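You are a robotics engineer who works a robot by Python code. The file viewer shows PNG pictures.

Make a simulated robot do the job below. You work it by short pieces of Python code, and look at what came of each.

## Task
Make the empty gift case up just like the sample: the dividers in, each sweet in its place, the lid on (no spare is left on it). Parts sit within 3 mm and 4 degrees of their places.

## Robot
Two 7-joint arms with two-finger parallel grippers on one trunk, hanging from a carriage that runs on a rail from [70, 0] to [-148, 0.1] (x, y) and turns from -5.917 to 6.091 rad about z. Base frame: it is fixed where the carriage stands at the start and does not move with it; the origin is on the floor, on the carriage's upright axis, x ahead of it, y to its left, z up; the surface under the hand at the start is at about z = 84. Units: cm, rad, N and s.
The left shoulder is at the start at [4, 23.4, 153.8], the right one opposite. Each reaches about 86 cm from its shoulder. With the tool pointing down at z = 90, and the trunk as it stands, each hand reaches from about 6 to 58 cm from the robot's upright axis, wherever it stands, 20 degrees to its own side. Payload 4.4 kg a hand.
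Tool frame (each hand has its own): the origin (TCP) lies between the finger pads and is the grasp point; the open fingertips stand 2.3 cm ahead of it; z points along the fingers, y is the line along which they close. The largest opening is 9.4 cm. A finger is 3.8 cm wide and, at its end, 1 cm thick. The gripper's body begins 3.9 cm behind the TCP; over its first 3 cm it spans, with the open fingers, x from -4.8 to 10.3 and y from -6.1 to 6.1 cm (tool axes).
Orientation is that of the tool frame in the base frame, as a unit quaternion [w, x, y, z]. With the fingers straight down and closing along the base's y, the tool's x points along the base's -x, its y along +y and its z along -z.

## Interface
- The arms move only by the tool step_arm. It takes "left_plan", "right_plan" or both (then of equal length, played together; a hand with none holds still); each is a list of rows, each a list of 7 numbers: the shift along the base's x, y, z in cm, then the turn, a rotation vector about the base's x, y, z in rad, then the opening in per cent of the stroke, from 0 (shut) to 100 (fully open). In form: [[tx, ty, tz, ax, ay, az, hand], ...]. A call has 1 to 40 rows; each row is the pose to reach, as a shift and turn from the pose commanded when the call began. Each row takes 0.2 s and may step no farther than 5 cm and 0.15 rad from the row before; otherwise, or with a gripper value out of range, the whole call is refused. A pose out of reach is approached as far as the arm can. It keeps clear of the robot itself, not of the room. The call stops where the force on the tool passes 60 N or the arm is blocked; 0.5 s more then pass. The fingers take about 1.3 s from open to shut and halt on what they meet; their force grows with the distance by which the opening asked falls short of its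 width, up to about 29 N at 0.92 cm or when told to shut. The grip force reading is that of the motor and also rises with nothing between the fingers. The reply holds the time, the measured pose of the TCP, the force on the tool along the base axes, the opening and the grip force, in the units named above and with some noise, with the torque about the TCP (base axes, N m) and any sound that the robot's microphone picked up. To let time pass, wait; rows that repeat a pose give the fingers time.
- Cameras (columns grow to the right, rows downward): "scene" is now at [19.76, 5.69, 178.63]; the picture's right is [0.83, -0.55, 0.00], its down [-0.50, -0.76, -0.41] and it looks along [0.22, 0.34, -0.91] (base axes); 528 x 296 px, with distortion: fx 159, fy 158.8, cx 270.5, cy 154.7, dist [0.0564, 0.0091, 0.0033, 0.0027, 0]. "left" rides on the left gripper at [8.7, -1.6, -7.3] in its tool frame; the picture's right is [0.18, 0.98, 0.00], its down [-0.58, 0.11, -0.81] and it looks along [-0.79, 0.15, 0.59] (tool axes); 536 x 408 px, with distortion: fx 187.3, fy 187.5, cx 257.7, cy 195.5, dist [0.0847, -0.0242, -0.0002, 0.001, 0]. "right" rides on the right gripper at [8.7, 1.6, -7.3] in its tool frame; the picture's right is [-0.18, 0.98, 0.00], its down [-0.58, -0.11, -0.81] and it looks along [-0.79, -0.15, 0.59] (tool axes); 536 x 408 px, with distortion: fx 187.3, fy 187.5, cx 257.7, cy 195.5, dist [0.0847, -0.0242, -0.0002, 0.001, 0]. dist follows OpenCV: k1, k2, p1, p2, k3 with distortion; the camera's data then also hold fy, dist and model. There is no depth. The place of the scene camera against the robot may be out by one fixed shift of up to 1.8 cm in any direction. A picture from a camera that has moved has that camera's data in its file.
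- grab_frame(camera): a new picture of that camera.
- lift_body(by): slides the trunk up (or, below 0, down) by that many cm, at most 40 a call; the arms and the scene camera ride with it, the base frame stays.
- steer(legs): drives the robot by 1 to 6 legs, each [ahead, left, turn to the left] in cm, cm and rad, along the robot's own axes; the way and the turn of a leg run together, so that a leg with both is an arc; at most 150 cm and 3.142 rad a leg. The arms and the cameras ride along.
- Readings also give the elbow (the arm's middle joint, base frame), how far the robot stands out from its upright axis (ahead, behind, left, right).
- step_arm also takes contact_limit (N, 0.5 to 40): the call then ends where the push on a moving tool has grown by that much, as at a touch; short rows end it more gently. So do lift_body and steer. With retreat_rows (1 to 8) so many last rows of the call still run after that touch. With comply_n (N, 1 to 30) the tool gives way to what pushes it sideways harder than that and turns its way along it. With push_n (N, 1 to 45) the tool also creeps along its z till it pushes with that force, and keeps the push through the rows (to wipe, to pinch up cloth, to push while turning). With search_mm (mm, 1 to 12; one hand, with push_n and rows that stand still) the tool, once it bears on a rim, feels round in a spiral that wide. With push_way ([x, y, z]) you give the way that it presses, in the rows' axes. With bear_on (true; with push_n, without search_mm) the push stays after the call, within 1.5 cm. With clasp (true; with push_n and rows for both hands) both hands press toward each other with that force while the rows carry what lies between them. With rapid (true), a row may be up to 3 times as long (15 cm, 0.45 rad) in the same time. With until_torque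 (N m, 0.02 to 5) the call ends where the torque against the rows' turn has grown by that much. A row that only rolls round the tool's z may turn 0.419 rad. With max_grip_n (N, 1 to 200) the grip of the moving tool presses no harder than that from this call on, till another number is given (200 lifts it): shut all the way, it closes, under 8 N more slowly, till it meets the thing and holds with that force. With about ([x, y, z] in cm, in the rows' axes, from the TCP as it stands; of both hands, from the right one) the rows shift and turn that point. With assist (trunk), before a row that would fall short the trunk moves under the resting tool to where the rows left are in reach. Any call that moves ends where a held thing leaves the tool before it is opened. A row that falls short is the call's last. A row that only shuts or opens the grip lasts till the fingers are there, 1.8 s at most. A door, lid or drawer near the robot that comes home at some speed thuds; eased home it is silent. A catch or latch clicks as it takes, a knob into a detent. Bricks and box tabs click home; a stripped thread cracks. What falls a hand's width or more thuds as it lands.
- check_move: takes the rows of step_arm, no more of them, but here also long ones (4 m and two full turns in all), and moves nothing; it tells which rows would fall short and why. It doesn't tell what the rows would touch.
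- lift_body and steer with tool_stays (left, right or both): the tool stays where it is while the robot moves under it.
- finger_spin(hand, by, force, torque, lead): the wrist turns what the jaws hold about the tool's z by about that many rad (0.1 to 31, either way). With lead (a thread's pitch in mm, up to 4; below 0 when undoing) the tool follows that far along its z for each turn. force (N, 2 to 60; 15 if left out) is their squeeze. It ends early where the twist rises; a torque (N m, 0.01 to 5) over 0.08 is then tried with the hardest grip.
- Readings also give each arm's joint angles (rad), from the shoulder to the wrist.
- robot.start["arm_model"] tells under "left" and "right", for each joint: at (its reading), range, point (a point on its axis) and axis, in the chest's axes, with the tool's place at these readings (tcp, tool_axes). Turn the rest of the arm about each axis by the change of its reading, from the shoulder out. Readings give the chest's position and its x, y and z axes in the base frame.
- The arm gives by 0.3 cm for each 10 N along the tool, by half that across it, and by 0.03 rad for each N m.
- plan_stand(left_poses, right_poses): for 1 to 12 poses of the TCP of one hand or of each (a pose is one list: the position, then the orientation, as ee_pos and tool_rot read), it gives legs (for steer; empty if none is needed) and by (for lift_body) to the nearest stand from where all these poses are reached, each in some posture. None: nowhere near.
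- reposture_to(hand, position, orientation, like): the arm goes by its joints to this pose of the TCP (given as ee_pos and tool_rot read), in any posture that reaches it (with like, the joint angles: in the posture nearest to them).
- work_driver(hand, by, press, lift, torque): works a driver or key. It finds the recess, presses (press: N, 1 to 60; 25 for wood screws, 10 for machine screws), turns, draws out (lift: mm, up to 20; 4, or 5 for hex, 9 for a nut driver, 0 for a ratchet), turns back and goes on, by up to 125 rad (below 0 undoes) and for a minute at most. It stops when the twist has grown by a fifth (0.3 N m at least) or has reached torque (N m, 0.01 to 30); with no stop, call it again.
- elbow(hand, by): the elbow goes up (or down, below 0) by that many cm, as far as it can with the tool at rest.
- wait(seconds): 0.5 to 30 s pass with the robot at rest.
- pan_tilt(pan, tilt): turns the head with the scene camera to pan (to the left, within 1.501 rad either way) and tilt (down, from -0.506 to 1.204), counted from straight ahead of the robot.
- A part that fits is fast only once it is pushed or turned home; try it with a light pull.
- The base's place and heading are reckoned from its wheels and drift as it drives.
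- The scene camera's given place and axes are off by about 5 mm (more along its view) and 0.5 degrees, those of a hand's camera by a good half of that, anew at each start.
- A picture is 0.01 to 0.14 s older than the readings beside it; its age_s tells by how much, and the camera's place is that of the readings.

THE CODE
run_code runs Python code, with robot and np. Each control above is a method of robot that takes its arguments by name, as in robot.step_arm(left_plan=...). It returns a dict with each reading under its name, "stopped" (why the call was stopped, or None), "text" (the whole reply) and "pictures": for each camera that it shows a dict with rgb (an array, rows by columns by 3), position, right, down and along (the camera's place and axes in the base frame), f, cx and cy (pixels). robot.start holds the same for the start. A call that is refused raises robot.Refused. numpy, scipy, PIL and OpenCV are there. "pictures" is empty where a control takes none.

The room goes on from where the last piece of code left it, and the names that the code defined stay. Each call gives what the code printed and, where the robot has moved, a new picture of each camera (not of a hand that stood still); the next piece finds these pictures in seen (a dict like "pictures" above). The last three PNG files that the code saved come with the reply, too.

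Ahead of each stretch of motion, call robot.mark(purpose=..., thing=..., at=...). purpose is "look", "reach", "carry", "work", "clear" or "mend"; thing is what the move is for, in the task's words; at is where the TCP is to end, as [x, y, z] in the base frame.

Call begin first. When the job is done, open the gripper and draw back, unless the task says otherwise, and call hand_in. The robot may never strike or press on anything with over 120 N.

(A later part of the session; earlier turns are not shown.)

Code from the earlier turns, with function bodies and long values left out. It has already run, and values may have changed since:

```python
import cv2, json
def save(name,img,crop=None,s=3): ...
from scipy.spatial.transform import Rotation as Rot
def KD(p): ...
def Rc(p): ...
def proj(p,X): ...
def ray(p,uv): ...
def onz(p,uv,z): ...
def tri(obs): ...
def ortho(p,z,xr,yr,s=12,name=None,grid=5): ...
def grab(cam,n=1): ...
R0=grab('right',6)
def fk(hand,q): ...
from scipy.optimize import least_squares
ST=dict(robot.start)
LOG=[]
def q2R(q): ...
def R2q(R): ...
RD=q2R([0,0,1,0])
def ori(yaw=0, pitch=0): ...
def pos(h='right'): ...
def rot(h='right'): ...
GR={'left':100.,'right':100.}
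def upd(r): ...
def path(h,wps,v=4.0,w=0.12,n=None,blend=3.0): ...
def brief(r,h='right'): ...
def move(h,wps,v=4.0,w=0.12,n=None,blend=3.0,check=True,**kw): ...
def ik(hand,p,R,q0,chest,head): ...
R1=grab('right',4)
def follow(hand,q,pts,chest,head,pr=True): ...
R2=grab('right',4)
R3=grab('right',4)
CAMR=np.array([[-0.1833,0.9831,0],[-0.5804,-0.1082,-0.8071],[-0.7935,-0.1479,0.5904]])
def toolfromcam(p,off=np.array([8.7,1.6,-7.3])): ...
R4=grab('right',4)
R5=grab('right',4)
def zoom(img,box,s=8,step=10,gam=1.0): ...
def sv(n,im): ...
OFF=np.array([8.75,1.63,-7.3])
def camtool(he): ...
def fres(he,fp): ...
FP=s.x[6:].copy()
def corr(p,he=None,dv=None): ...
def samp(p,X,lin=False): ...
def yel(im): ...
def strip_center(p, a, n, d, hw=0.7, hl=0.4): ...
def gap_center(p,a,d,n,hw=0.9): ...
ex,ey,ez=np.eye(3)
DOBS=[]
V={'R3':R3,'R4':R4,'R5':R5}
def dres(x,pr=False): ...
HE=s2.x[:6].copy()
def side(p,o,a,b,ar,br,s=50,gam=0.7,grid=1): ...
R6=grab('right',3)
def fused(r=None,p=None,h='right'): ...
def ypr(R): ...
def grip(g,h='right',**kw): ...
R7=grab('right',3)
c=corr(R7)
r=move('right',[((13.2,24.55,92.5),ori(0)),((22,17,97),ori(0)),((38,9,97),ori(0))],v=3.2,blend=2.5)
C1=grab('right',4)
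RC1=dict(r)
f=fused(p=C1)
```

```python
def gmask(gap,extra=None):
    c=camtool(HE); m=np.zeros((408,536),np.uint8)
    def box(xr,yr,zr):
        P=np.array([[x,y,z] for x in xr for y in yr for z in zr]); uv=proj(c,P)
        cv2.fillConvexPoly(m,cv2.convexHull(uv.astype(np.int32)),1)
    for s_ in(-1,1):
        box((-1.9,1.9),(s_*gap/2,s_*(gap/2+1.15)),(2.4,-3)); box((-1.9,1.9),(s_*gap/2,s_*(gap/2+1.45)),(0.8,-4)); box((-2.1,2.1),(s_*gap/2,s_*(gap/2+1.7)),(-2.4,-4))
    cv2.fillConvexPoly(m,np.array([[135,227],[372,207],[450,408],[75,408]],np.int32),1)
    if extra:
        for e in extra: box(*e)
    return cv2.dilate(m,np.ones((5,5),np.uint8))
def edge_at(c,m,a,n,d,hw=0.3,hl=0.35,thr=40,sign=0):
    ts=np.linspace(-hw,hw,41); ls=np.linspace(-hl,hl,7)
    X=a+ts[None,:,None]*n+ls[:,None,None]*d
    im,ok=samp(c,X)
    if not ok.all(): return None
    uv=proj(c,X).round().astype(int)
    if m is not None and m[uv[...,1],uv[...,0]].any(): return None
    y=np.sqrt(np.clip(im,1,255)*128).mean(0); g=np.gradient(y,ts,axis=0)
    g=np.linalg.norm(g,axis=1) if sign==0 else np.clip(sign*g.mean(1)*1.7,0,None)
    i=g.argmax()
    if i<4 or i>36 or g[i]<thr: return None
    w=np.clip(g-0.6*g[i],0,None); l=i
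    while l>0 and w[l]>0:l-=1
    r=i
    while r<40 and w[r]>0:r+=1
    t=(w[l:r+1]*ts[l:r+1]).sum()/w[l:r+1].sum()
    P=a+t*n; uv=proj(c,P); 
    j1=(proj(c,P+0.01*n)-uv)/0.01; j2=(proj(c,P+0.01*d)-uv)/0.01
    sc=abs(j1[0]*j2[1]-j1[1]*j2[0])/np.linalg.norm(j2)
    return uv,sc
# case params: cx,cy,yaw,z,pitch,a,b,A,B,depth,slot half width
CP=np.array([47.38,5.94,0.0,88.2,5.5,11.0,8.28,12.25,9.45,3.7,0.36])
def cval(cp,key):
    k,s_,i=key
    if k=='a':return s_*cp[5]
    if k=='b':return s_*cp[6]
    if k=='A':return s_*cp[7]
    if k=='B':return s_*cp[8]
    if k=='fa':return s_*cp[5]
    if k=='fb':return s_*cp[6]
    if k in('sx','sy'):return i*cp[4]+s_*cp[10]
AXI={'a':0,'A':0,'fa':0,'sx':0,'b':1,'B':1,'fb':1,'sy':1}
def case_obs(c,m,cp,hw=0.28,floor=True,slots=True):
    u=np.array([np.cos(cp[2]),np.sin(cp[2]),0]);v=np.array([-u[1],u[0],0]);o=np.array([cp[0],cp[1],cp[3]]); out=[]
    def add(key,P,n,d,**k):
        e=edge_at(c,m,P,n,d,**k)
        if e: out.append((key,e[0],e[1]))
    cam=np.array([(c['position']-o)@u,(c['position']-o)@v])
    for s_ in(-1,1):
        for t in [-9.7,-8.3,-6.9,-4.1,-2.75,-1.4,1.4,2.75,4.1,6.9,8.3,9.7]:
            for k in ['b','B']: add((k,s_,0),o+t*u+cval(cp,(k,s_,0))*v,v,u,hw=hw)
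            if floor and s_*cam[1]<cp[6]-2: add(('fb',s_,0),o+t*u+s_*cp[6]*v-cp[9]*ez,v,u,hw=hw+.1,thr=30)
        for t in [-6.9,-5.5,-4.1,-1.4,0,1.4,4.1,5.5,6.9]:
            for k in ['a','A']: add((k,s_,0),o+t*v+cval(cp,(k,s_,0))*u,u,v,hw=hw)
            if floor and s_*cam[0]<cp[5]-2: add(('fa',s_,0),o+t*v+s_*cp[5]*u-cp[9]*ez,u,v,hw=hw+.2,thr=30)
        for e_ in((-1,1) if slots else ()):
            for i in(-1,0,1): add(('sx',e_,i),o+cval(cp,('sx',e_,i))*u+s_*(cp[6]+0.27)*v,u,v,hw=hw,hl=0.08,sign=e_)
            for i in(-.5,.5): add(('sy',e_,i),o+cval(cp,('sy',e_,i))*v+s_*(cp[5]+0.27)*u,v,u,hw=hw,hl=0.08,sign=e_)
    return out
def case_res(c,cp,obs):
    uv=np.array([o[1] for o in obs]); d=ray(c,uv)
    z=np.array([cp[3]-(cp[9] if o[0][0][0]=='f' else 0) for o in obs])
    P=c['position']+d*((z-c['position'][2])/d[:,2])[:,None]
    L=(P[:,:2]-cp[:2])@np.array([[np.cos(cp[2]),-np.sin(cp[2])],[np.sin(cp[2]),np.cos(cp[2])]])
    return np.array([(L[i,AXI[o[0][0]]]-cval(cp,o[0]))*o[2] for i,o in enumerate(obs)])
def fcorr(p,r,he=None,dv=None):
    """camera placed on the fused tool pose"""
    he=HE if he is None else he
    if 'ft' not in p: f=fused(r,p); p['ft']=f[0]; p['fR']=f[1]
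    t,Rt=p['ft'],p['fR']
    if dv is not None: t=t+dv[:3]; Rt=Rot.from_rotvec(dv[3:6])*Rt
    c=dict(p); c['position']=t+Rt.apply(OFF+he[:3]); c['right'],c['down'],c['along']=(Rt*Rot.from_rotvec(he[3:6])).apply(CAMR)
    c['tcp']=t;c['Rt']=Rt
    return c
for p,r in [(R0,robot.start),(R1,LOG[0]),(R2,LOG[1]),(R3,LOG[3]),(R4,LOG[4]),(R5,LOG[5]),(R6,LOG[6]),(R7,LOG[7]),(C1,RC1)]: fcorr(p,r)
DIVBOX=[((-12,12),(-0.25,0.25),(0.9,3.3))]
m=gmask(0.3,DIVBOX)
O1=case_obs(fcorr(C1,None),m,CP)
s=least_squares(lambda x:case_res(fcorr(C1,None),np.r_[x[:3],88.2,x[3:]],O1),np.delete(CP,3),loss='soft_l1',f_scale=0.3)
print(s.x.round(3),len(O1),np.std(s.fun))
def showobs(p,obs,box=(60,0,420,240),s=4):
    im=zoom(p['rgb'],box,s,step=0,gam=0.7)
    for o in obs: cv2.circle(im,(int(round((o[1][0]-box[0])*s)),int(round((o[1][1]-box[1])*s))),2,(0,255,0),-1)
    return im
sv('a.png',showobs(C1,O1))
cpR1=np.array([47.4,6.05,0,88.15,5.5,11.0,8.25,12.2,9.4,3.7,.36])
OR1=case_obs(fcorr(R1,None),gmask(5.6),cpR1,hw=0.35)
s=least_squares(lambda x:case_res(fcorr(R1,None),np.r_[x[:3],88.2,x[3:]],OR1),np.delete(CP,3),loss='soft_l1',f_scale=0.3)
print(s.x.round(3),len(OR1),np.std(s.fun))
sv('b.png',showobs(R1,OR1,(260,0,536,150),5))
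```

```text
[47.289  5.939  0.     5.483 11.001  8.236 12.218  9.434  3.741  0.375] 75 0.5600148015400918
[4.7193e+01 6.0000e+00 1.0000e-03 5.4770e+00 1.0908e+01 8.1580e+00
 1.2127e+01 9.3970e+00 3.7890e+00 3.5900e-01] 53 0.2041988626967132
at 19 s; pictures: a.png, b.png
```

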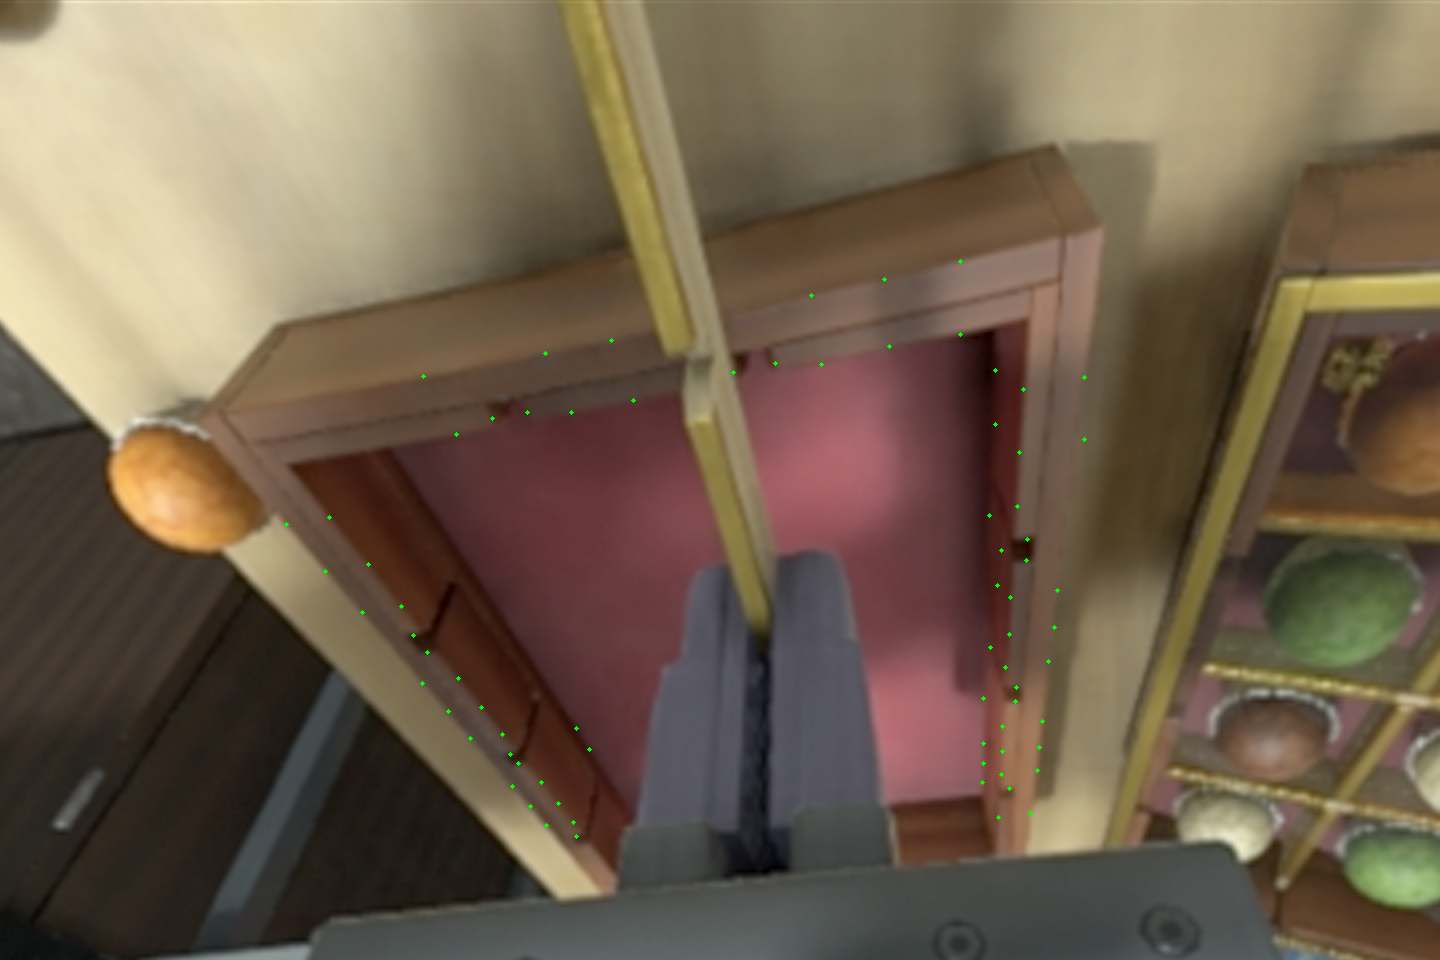

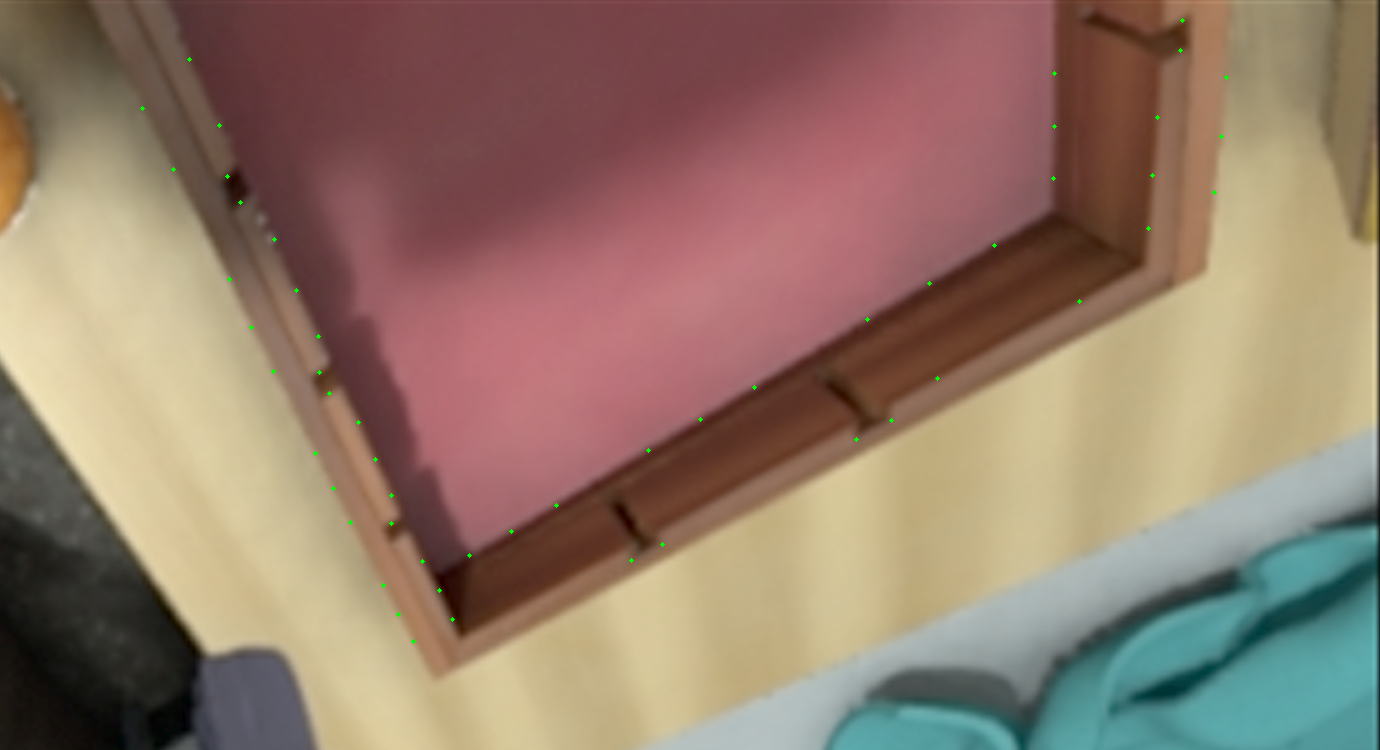

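```python
def div_obs(vn,p,m,ks,z,cx,cys,pit):
    c=fcorr(p,None); out=[]
    for k in ks:
        ts=[-.5,.5] if k%2==0 else [-1,0,1]
        for j,t in enumerate(ts):
            x=cx+t*pit; y=cys[k]
            uv=proj(c,np.array([[x-1.3,y,z],[x+1.3,y,z],[x,y,z]])).round().astype(int)
            if (uv<2).any() or (uv[:,0]>533).any() or (uv[:,1]>400).any() or m[uv[:,1],uv[:,0]].any(): continue
            cs=[strip_center(c,np.array([x+dx,y,z]),ey,ex,hl=0.25) for dx in(-.9,.9)]
            if any(q is None for q in cs): continue
            yy=np.mean([q[0][1] for q in cs]); g=gap_center(c,np.array([x,yy,z]),ex,ey)
            if g is None: continue
            out.append((vn,k,j,proj(c,g[0]))); print(vn,k,j,g[0].round(2),round(g[1],2),round(cs[0][1],2))
    return out
DCY=[20.48,24.49,28.51,32.52,36.52]
DOBS+=div_obs('R6',R6,gmask(1.9),range(5),86.47,13.3,DCY,5.47)
DOBS+=div_obs('R7',R7,gmask(0.3),[0,2,3,4],86.47,13.3,DCY,5.47)
V.update(R6=R6,R7=R7,C1=C1,R1=R1)
COBS={'C1':O1,'R1':OR1}
def BA(x0=None,pr=True):
    names=list(V); NP=10+2+10+11+3
    def f(x):
        he=x[:6]; fp=x[6:10]; z,yaw=x[10:12]; cx=x[12:17]; cy=x[17:22]; cp=x[22:33]; bs=x[33:36]; dv=x[NP:].reshape(-1,6); pit=cp[4]
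        C={n:fcorr(V[n],None,he,dv[i]+(np.r_[bs[:2],0,0,0,bs[2]] if n in('R0','R1','R2') else 0)) for i,n in enumerate(names)}; out=[]
        for vn,k,j,uv in DOBS:
            t=(j-0.5)*pit if k%2==0 else (j-1)*pit
            out+=list((proj(C[vn],[cx[k]+t,cy[k]+t*yaw,z])-uv)/0.4)
        for n,o in COBS.items(): out+=list(case_res(C[n],cp,o)/0.5)
        out=np.array(out); out=np.sign(out)*np.sqrt(2*(np.sqrt(1+out**2)-1))
        return np.r_[out,fres(he,fp)*0.7,he[:3]/0.25,he[3:]/0.005,bs/[.3,.3,.005],(dv/[.04,.04,.04,.001,.001,.001]).ravel()]
    x=np.r_[HE,FP,86.47,0,[13.25]*5,DCY,CP,0,0,0,np.zeros(6*len(names))]
    s=least_squares(f,x,x_scale='jac')
    sd=np.sqrt(np.diag(np.linalg.inv(s.jac.T@s.jac)))
    if pr:
        np.set_printoptions(suppress=True,linewidth=200)
        for nm,a,b in [('he',0,6),('fp',6,10),('div',10,22),('case',22,33),('base',33,36)]: print(nm,s.x[a:b].round(4),'+-',sd[a:b].round(3))
        for i,n in enumerate(names): print(n,s.x[NP+6*i:NP+6*i+6].round(4))
    return s.x,{n:s.x[NP+6*i:NP+6*i+6] for i,n in enumerate(names)}
X,DV=BA()
```

```text
R6 0 0 [10.62 20.53 86.47] 0.73 0.49
R6 1 0 [ 7.77 24.52 86.47] 0.42 0.39
R6 1 1 [13.4  24.54 86.47] 0.67 0.4
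R6 2 0 [10.66 28.56 86.47] 0.73 0.35
R6 2 1 [16.16 28.57 86.47] 0.74 0.4
R6 3 1 [13.36 32.58 86.47] 0.67 0.46
R6 4 1 [16.1  36.57 86.47] 0.74 0.44
R7 0 0 [10.66 20.41 86.47] 0.73 0.5
R7 2 0 [10.71 28.53 86.47] 0.74 0.36
R7 2 1 [16.25 28.53 86.47] 0.74 0.4
R7 3 1 [13.43 32.59 86.47] 0.67 0.46
R7 4 1 [16.16 36.59 86.47] 0.75 0.47
he [ 0.4296  0.2311 -0.2317  0.0003 -0.0048  0.0046] +- [0.05  0.029 0.131 0.001 0.002 0.003]
fp [ 1.7597  2.3723 -2.7333  0.0757] +- [0.02  0.125 0.126 0.016]
div [86.5923  0.002  13.2446 13.2402 13.2676 13.2071 13.2226 20.528  24.4948 28.502  32.4794 36.4412] +- [0.139 0.004 0.063 0.064 0.065 0.07  0.075 0.035 0.029 0.03  0.04  0.054]
case [47.0394  6.0152 -0.0003 88.4622  5.4266 10.8508  8.1058 12.0522  9.3096  3.7467  0.3617] +- [0.117 0.057 0.003 0.164 0.024 0.061 0.041 0.067 0.046 0.048 0.015]
base [-0.0975  0.1037 -0.001 ] +- [0.092 0.096 0.002]
R3 [-0.0399 -0.0047 -0.0266 -0.0003  0.0005  0.0001]
R4 [ 0.0488 -0.0071  0.0185  0.     -0.0005 -0.0003]
R5 [ 0.0337  0.0326  0.0263  0.0005 -0.0003 -0.0009]
R6 [-0.0158 -0.0323  0.0159 -0.0003  0.0002  0.0006]
R7 [-0.0268  0.0115 -0.0341 -0.0002  0.0001  0.0005]
C1 [ 0.0017 -0.0018 -0.0007 -0.0001  0.0001  0.0001]
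R1 [-0.0017  0.0018  0.0007  0.0001 -0.0001 -0.    ]
at 19 s; pictures: none, as the robot has not moved
```

```python
HE=X[:6].copy();FP=X[6:10].copy();CP=X[22:33].copy()
CMD={'right':[C1['ft'].copy(),Rot.from_rotvec(0.5*(C1['fR']*RD.inv()).as_rotvec())*RD],'left':[np.array(ST['left_ee_pos']),q2R(ST['left_tool_rot'])]}
def pos(h='right'): return CMD[h][0].copy()
def rot(h='right'): return CMD[h][1]
def brief(r,h='right'):
    f=fused(r,r['pictures'].get(h) if h=='right' and r.get('pictures') else None,h)
    print('t',r.get('t'),'stop',r.get('stopped'),'pos',f[0].round(2),'ypr',ypr(f[1]),'F',ST[h+'_wrist_force'],'M',ST[h+'_moment'],'gap',ST[h+'_finger_gap'],'gf',ST[h+'_gripper_force'],'elb',ST[h+'_elbow'],'q',np.round(ST[h+'_joint angles'],2),'cz',ST['chest position'][2])
    for l in r['text'].split('\n'):
        if not any(l.startswith(k) for k in ['t:','left_','right_','trunk travel','robot x','stands out','chest ','head pan','left joints allow','right joints allow']): print('   >',l)
    return f
def run(h,rows,check=True,alpha=0.3,**kw):
    if check:
        c=robot.check_move(**{h+'_plan':rows})['text']
        if 'every row is in reach' not in c: raise RuntimeError(c)
    r=upd(robot.step_arm(**{h+'_plan':rows},**kw)); GR[h]=rows[-1][6]
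    f=brief(r,h)
    if r['stopped'] or any(k in kw for k in('push_n','comply_n')): CMD[h]=[f[0],f[1]]
    else:
        p=CMD[h][0]+rows[-1][:3]; R=Rot.from_rotvec(rows[-1][3:6])*CMD[h][1]
        CMD[h]=[p+alpha*(f[0]-p),Rot.from_rotvec(alpha*(f[1]*R.inv()).as_rotvec())*R]
    return r
def move(h,wps,v=4.0,w=0.12,n=None,blend=3.0,**kw): return run(h,path(h,wps,v,w,n,blend),**kw)
def look(n=4):
    p=grab('right',n); fcorr(p,ST); return p
r=move('right',[((44.5,8.73,94.8),ori(0)),((46.85,8.73,92.3),ori(0))],v=2.2,blend=1.5)
C2=look(); V['C2']=C2
COBS['C2']=case_obs(fcorr(C2,None),gmask(0.3,DIVBOX),CP)
X,DV=BA()
sv('a.png',side(fcorr(C2,None,X[:6],DV['C2']),(0,0,X[25]),ex,ey,(36,61),(-5,18),50))
sv('b.png',showobs(C2,COBS['C2'],(20,0,420,240),3.5))
```

```text
t 21.3 stop None pos [46.88  8.72 92.25] ypr [-0.0034  0.0034  0.0013] F [-0.3, 0.0, -0.6] M [-0.02, -0.03, 0.04] gap 0.25 gf 29.0 elb [42.05, -18.77, 125.31] q [-0.28  0.95 -0.31  1.64  0.84 -1.09  1.47] cz 147.81
he [ 0.4229  0.2433 -0.2348  0.0004 -0.0044  0.0059] +- [0.049 0.026 0.131 0.001 0.002 0.002]
fp [ 1.758   2.3736 -2.7338  0.0763] +- [0.02  0.125 0.126 0.016]
div [86.5928  0.0005 13.2387 13.2389 13.2717 13.2162 13.2362 20.5261 24.4926 28.5001 32.4766 36.4369] +- [0.138 0.003 0.061 0.061 0.062 0.067 0.072 0.034 0.028 0.029 0.038 0.05 ]
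case [47.0702  5.9596 -0.0013 88.4367  5.424  10.861   8.1214 12.0657  9.3185  3.7754  0.3603] +- [0.074 0.038 0.003 0.143 0.02  0.042 0.027 0.045 0.031 0.026 0.01 ]
base [-0.0864  0.042  -0.0003] +- [0.08  0.078 0.002]
R3 [-0.0403 -0.0045 -0.0267 -0.0003  0.0006  0.0001]
R4 [ 0.0469 -0.007   0.0181  0.     -0.0005 -0.0003]
R5 [ 0.036   0.033   0.0261  0.0005 -0.0004 -0.0009]
R6 [-0.0158 -0.0327  0.0161 -0.0003  0.0002  0.0006]
R7 [-0.0268  0.0111 -0.0337 -0.0002  0.0001  0.0005]
C1 [ 0.0141 -0.0323  0.0004 -0.0004  0.0001  0.0001]
R1 [-0.0015  0.0007  0.0048  0.0001 -0.0001 -0.    ]
C2 [-0.0126  0.0315 -0.0052  0.0002  0.     -0.0002]
at 21 s; pictures: scene, right, a.png, b.png
```

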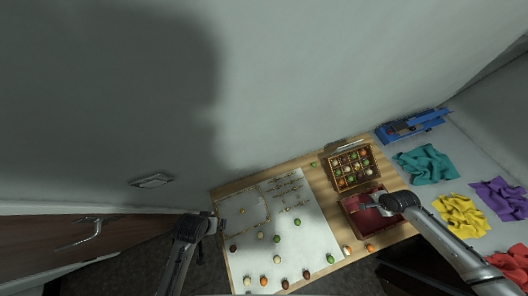

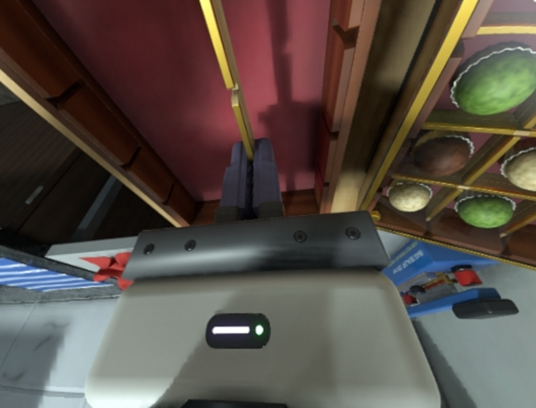

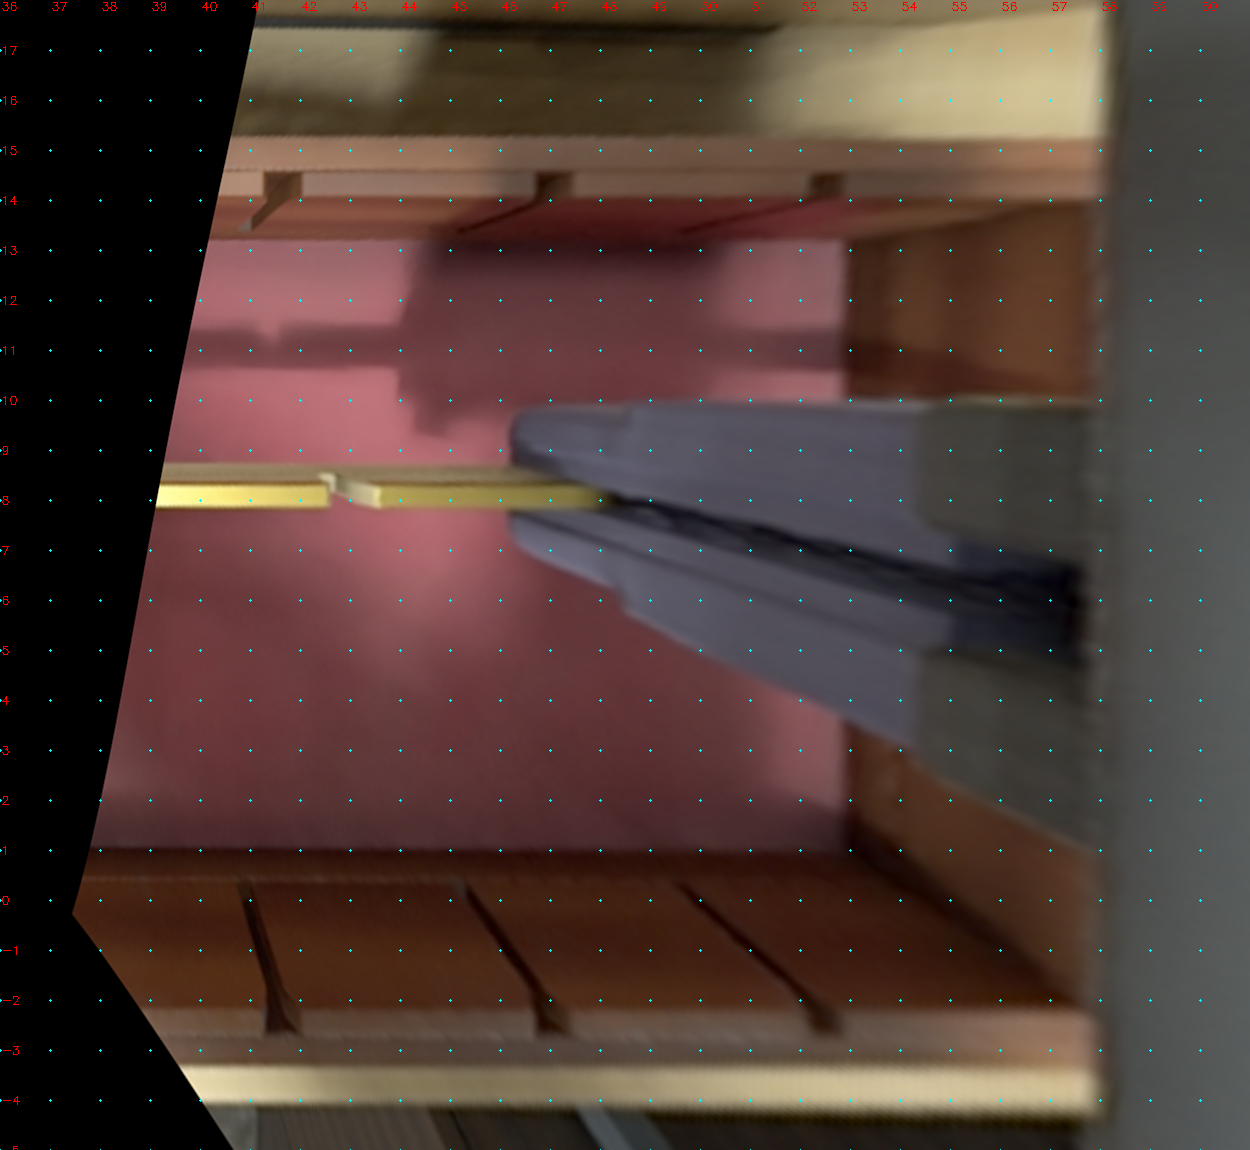

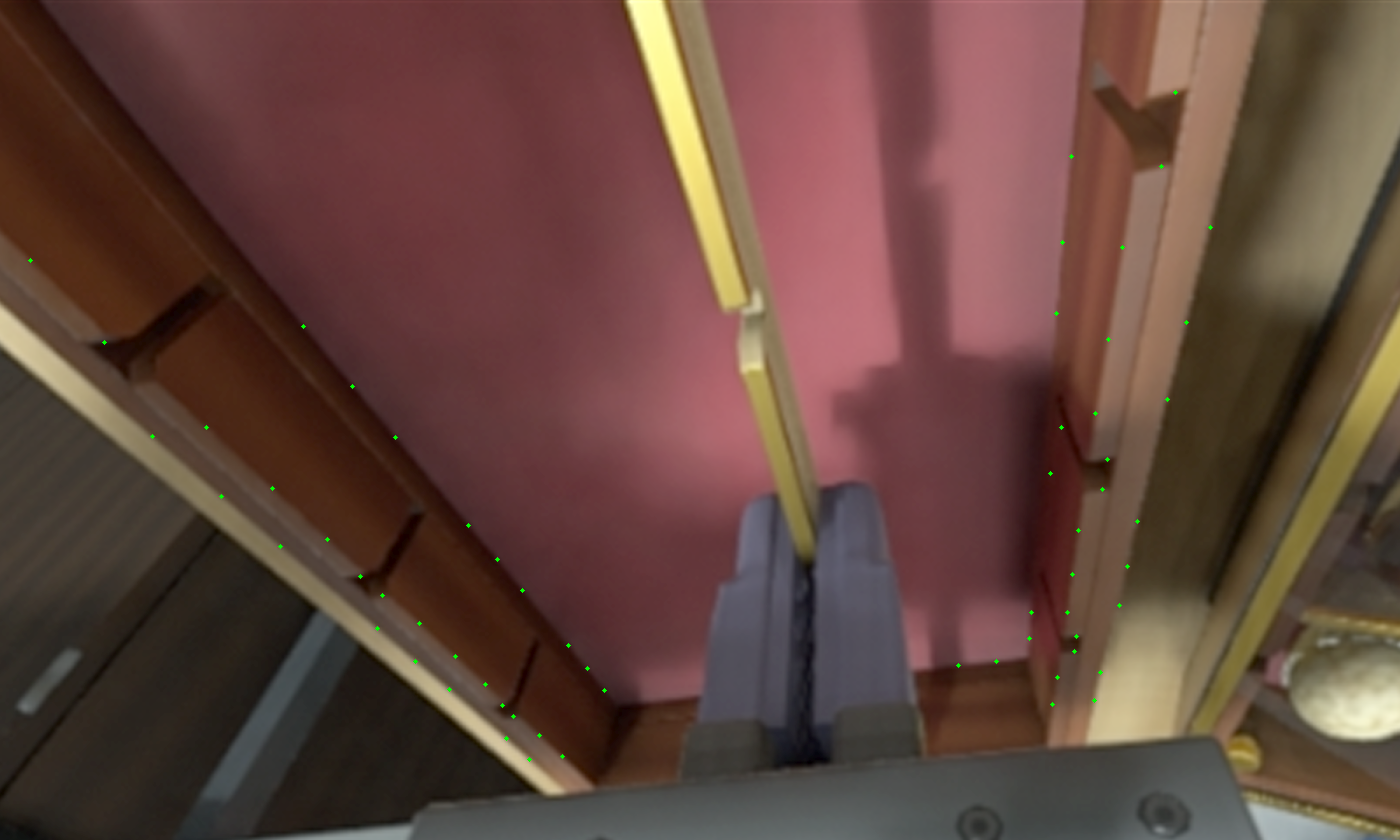

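```python
HE=X[:6].copy();FP=X[6:10].copy();CP=X[22:33].copy()
def descend(dxy,dz,step=0.2,rv=(0,0,0),lead=2,g=None,**kw):
    n=int(np.ceil(abs(dz)/step)); g=GR['right'] if g is None else g
    rows=[[dxy[0]*min(1,(i+1)/lead),dxy[1]*min(1,(i+1)/lead),dz*(i+1)/n,*(np.array(rv)*min(1,(i+1)/lead)),g] for i in range(n)]
    return run('right',[[float(a) for a in r] for r in rows],**kw)
r=descend((-0.07,-0.03),-4.85,step=0.22,contact_limit=4)
C3=look()
sv('a.png',side(fcorr(C3,None),(0,0,CP[3]),ex,ey,(36,61),(-5,18),50))
```

```text
t 26.2 stop None pos [46.86  8.77 87.45] ypr [ 0.0019 -0.0065  0.0022] F [0.6, 0.7, 1.6] M [-0.02, -0.13, -0.05] gap 0.25 gf 28.8 elb [40.08, -17.26, 122.34] q [-0.22  0.86 -0.36  1.48  0.79 -1.02  1.4 ] cz 147.81
at 26 s; pictures: scene, right, a.png
```

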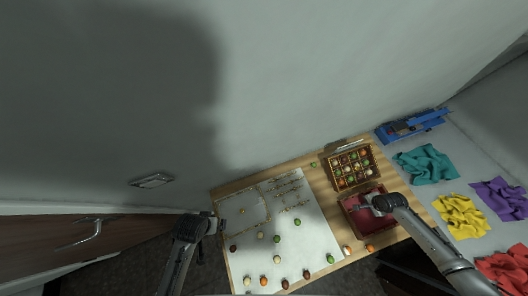

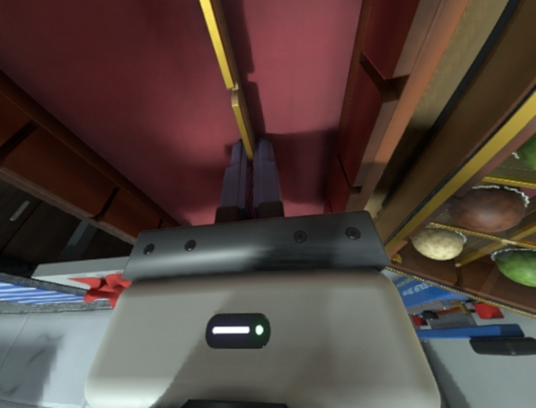

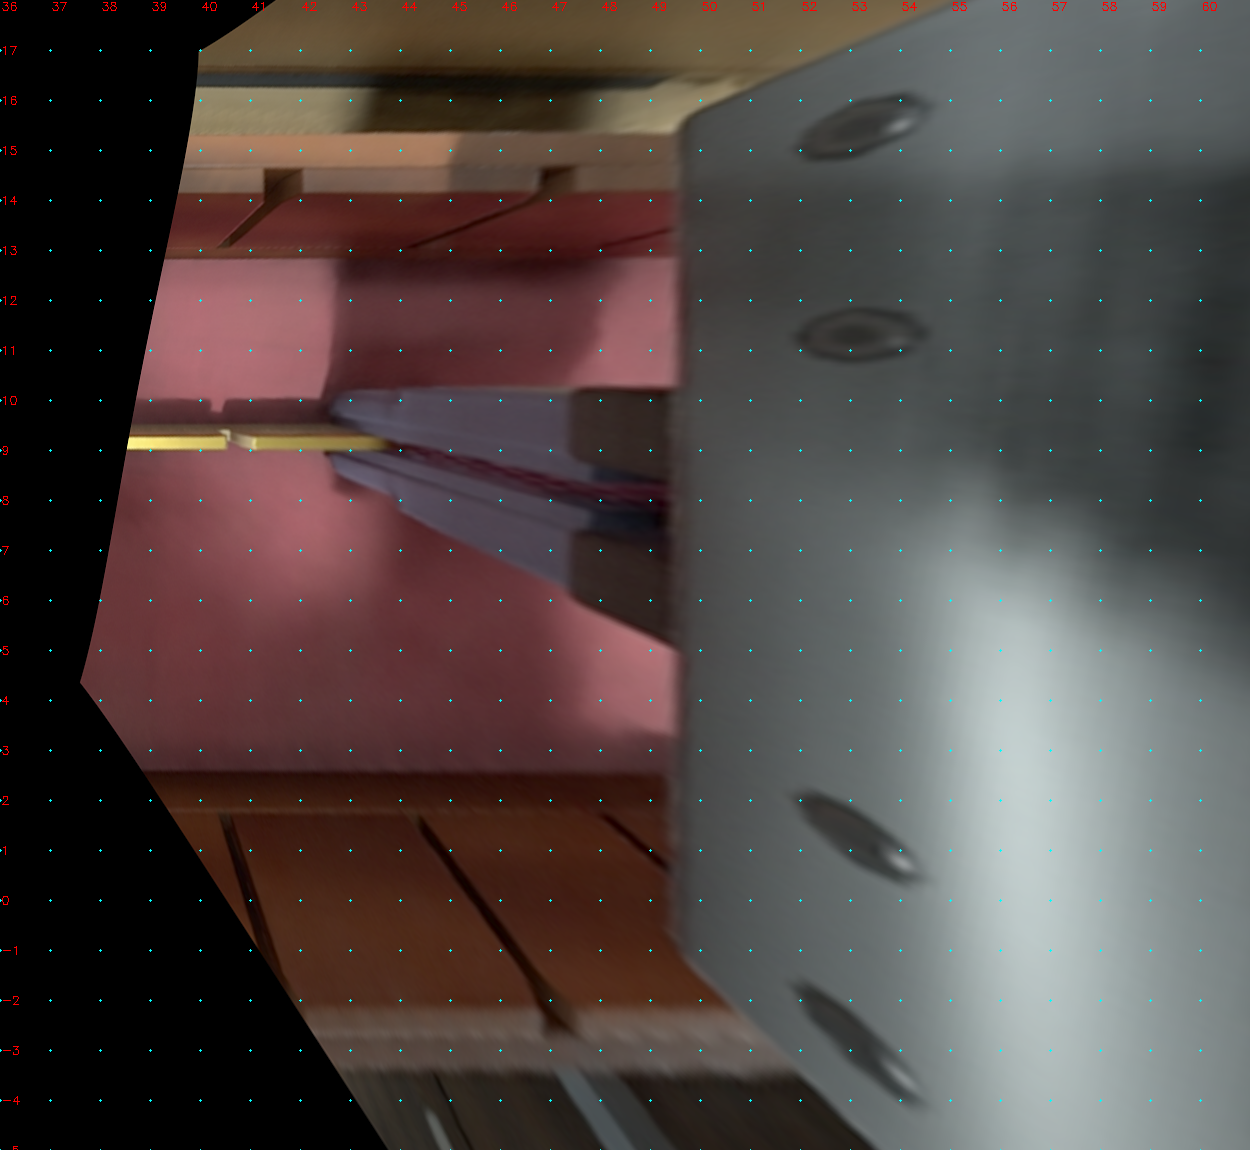

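```python
robot.mark(purpose='work',thing='first long divider',at=[46.85,8.75,87.3])
r=descend((0,0),-0.25,step=0.09,contact_limit=6)
```

```text
t 27.3 stop stopped in row 3 (right hand): the force on the tool changed by as much as was asked; the commanded pose now lies on the row's line, as far along as the tool got pos [46.86  8.76 87.44] ypr [ 0.0028 -0.0057  0.0023] F [0.0, -0.4, 0.5] M [0.01, 0.03, 0.02] gap 0.25 gf 29.4 elb [40.09, -17.46, 122.55] q [-0.22  0.86 -0.36  1.48  0.79 -1.02  1.4 ] cz 147.8
   > stopped in row 3 (right hand): the force on the tool changed by as much as was asked; the commanded pose now lies on the row's line, as far along as the tool got
at 27 s; pictures: scene
```

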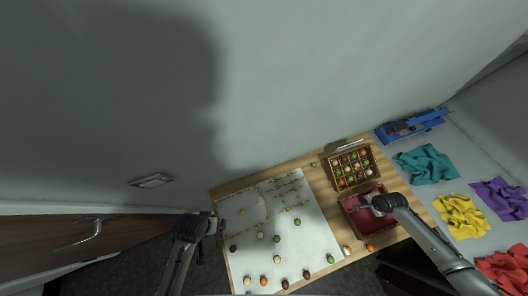

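```python
robot.mark(purpose='clear',thing='first long divider',at=[46.85,8.75,93])
r=grip(20)
robot.mark(purpose='reach',thing='second long divider',at=[13.2,32.5,87.55])
r=move('right',[((46.86,8.75,93.5),ori(0)),((34,14,96),ori(0)),((17,30,95),ori(0)),((13.22,32.48,92.5),ori(0)),((13.22,32.48,87.55),ori(0))],v=3.0,blend=2.0)
D2=look()
sv('a.png',side(fcorr(D2,None),(0,0,86.59),ex,ey,(4,25),(25,39),60))
```

```text
t 28.1 stop None pos [46.85  8.76 87.45] ypr [ 0.0028 -0.0057  0.0023] F [-0.1, 0.1, 0.3] M [0.0, -0.06, -0.01] gap 1.82 gf 0.0 elb [40.09, -17.46, 122.55] q [-0.22  0.86 -0.36  1.48  0.79 -1.02  1.4 ] cz 147.81
t 32.5 stop None pos [13.22 32.41 87.71] ypr [ 0.0034  0.0052 -0.0021] F [-1.0, 0.3, 0.4] M [0.03, 0.03, 0.02] gap 1.82 gf 0.2 elb [22.86, 1.97, 111.52] q [ 0.18  0.18 -0.75  1.4   0.26 -1.42  1.89] cz 147.94
at 32 s; pictures: scene, right, a.png
```

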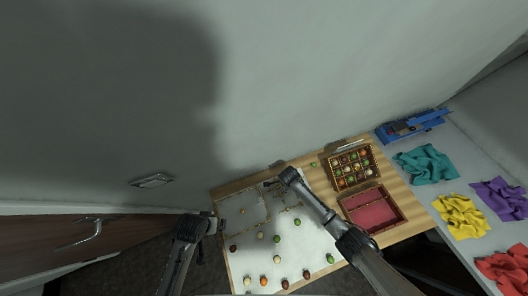

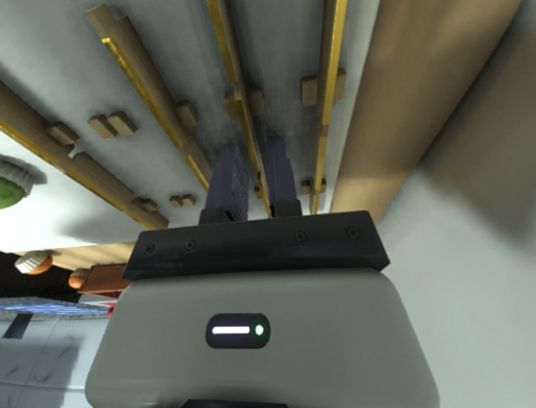

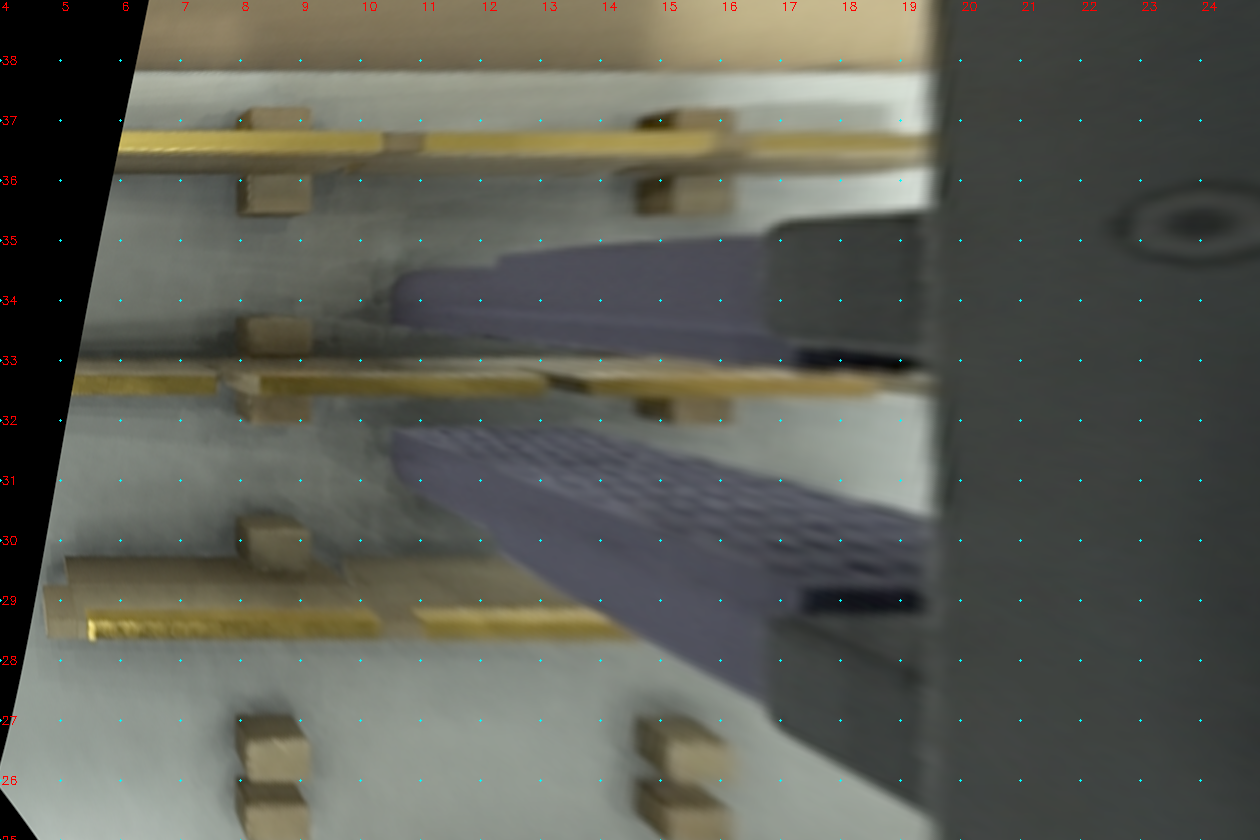

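```python
r=run('right',[[0,0.12,-0.08,0,0,0,12.],[0,0.12,-0.08,0,0,0,0.]])
D3=look(3); print(D3['ft'],ypr(D3['fR']))
robot.mark(purpose='carry',thing='second long divider',at=[47,3.25,87.45])
r=move('right',[((13.22,32.55,92.5),ori(0)),((21,21,96.5),ori(0)),((43,4,96),ori(0)),((46.95,3.25,93.8),ori(0)),((46.95,3.25,92.2),ori(0))],v=3.2,blend=2.0)
C4=look()
def fitcase(p,m,cp=None,free=(0,1,2)):
    cp=(CP if cp is None else cp).copy(); c=fcorr(p,None); free=list(free)
    for it in range(2):
        o=case_obs(c,m,cp)
        def f(x):
            q=cp.copy(); q[free]=x; return case_res(c,q,o)
        s=least_squares(f,cp[free],loss='soft_l1',f_scale=0.3); cp[free]=s.x
    print('case',cp[:4].round(4),len(o),np.median(abs(s.fun)).round(2)); return cp,o
cp4,o4=fitcase(C4,gmask(0.3,DIVBOX),free=(0,1,2,3)); fitcase(C4,gmask(0.3,DIVBOX)); print(C4['ft'],fcorr(C4,None)['position'])
sv('a.png',side(fcorr(C4,None),(0,0,CP[3]),ex,ey,(36,61),(-5,18),50))
def inhand(p,dz,name='b.png'):
    c=camtool(HE); c['rgb']=p['rgb']
    sv(name,side(c,(0,0,dz),-ex,ey,(-9,1),(-2,2),120,grid=0.5))
inhand(C4,1.0); inhand(C2,1.0,'c.png')
```

```text
t 33.5 stop None pos [13.28 32.56 87.56] ypr [-0.0006  0.0054 -0.0045] F [0.1, 0.5, 0.3] M [0.01, 0.05, -0.01] gap 0.23 gf 28.8 elb [22.46, 2.18, 111.67] q [ 0.19  0.17 -0.75  1.39  0.26 -1.42  1.89] cz 147.94
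[13.27709377 32.58760366 87.53425967] [-0.0011  0.0058 -0.004 ]
t 37.8 stop None pos [46.81  3.14 92.19] ypr [-0.0001  0.0027  0.0017] F [-0.6, 0.2, -0.3] M [-0.03, -0.02, 0.02] gap 0.23 gf 29.1 elb [43.08, -22.03, 128.98] q [-0.46  1.05 -0.28  1.7   0.88 -0.95  1.5 ] cz 147.72
case [47.0726  6.     -0.0008 88.463 ] 46 0.18
case [47.1001  6.0106  0.0005 88.4367] 45 0.25
[46.81177107  3.11926262 92.22976908] [37.66117515  4.98446512 99.79362502]
at 38 s; pictures: scene, right, a.png, b.png, c.png
```

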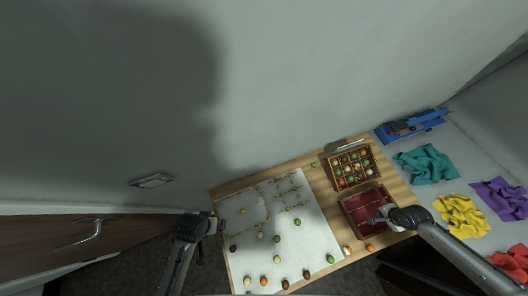

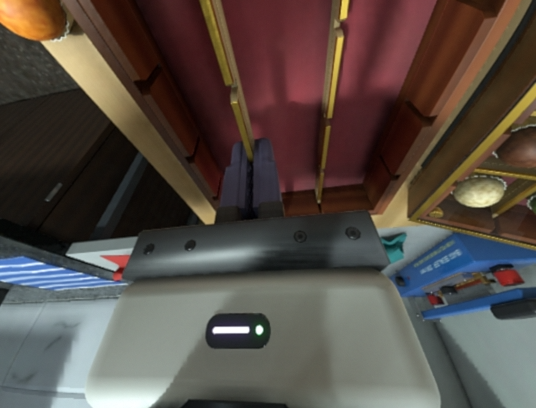

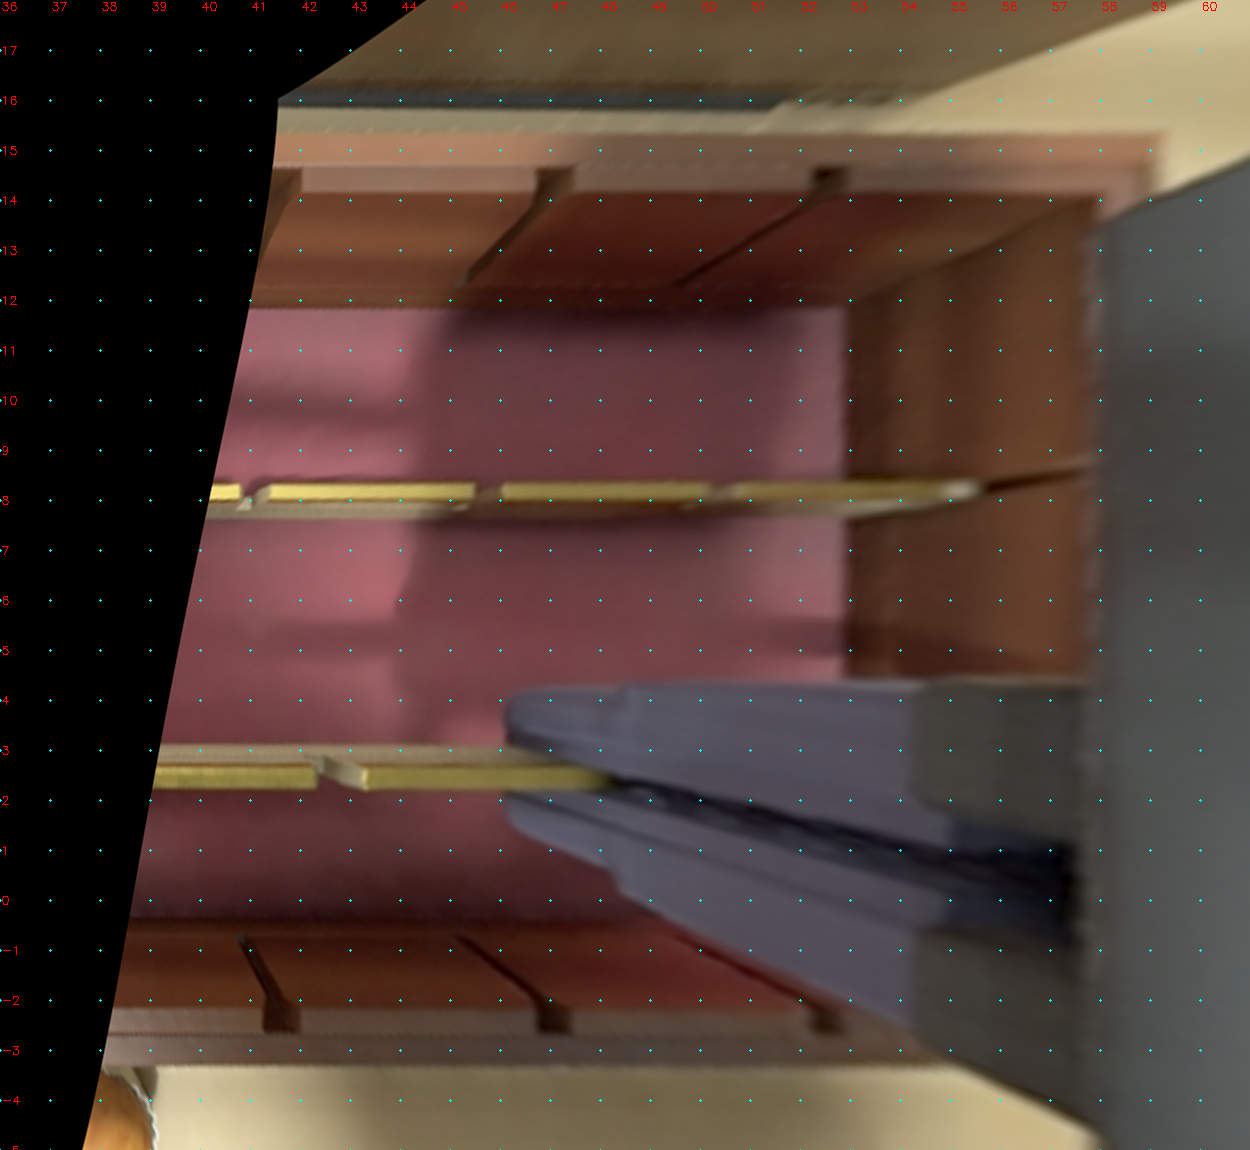

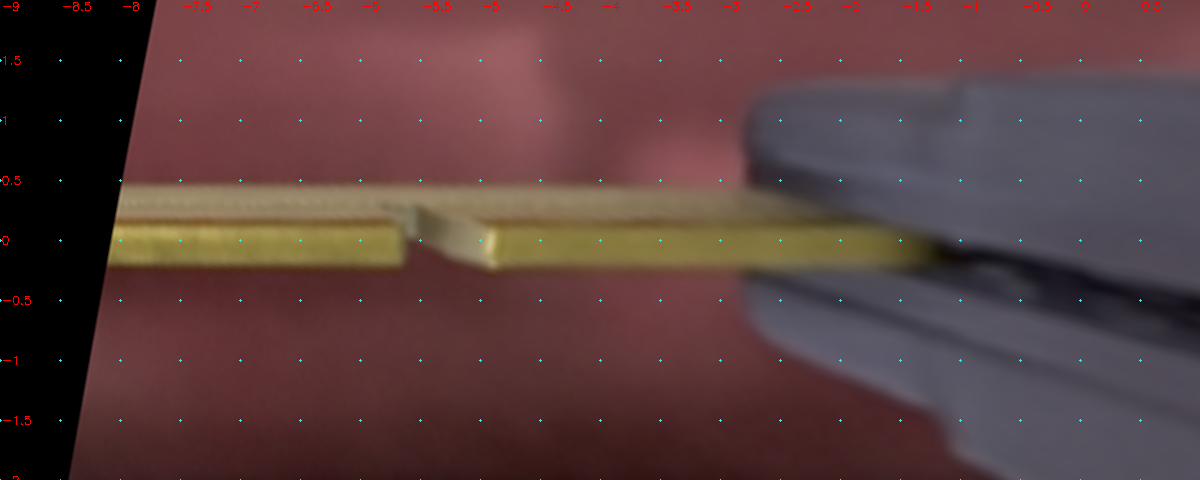

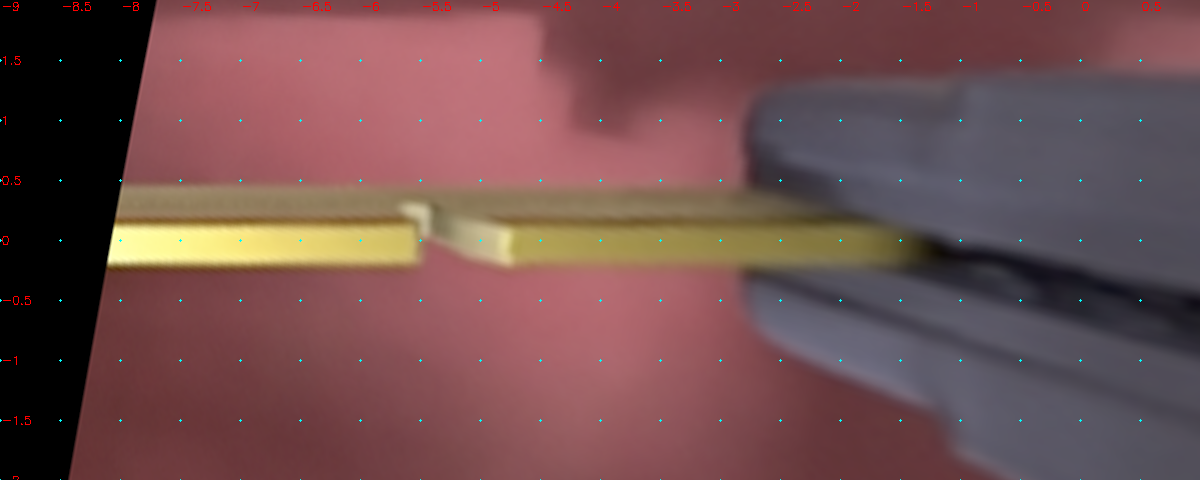

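```python
r=descend((0.11,0.2),-5.15,step=0.22,contact_limit=6)
C5=look()
sv('a.png',side(fcorr(C5,None),(0,0,86.45),ex,ey,(36,56),(-5,15),60))
```

```text
t 43.3 stop stopped in row 24 (right hand): the force on the tool changed by as much as was asked; the commanded pose now lies on the row's line, as far along as the tool got pos [47.01  3.35 87.35] ypr [-0.0006  0.0044  0.0018] F [-0.7, -0.3, 1.0] M [0.02, 0.08, 0.03] gap 0.23 gf 29.5 elb [40.8, -20.61, 125.13] q [-0.36  0.94 -0.35  1.52  0.85 -0.91  1.4 ] cz 147.71
   > stopped in row 24 (right hand): the force on the tool changed by as much as was asked; the commanded pose now lies on the row's line, as far along as the tool got
at 43 s; pictures: scene, right, a.png
```

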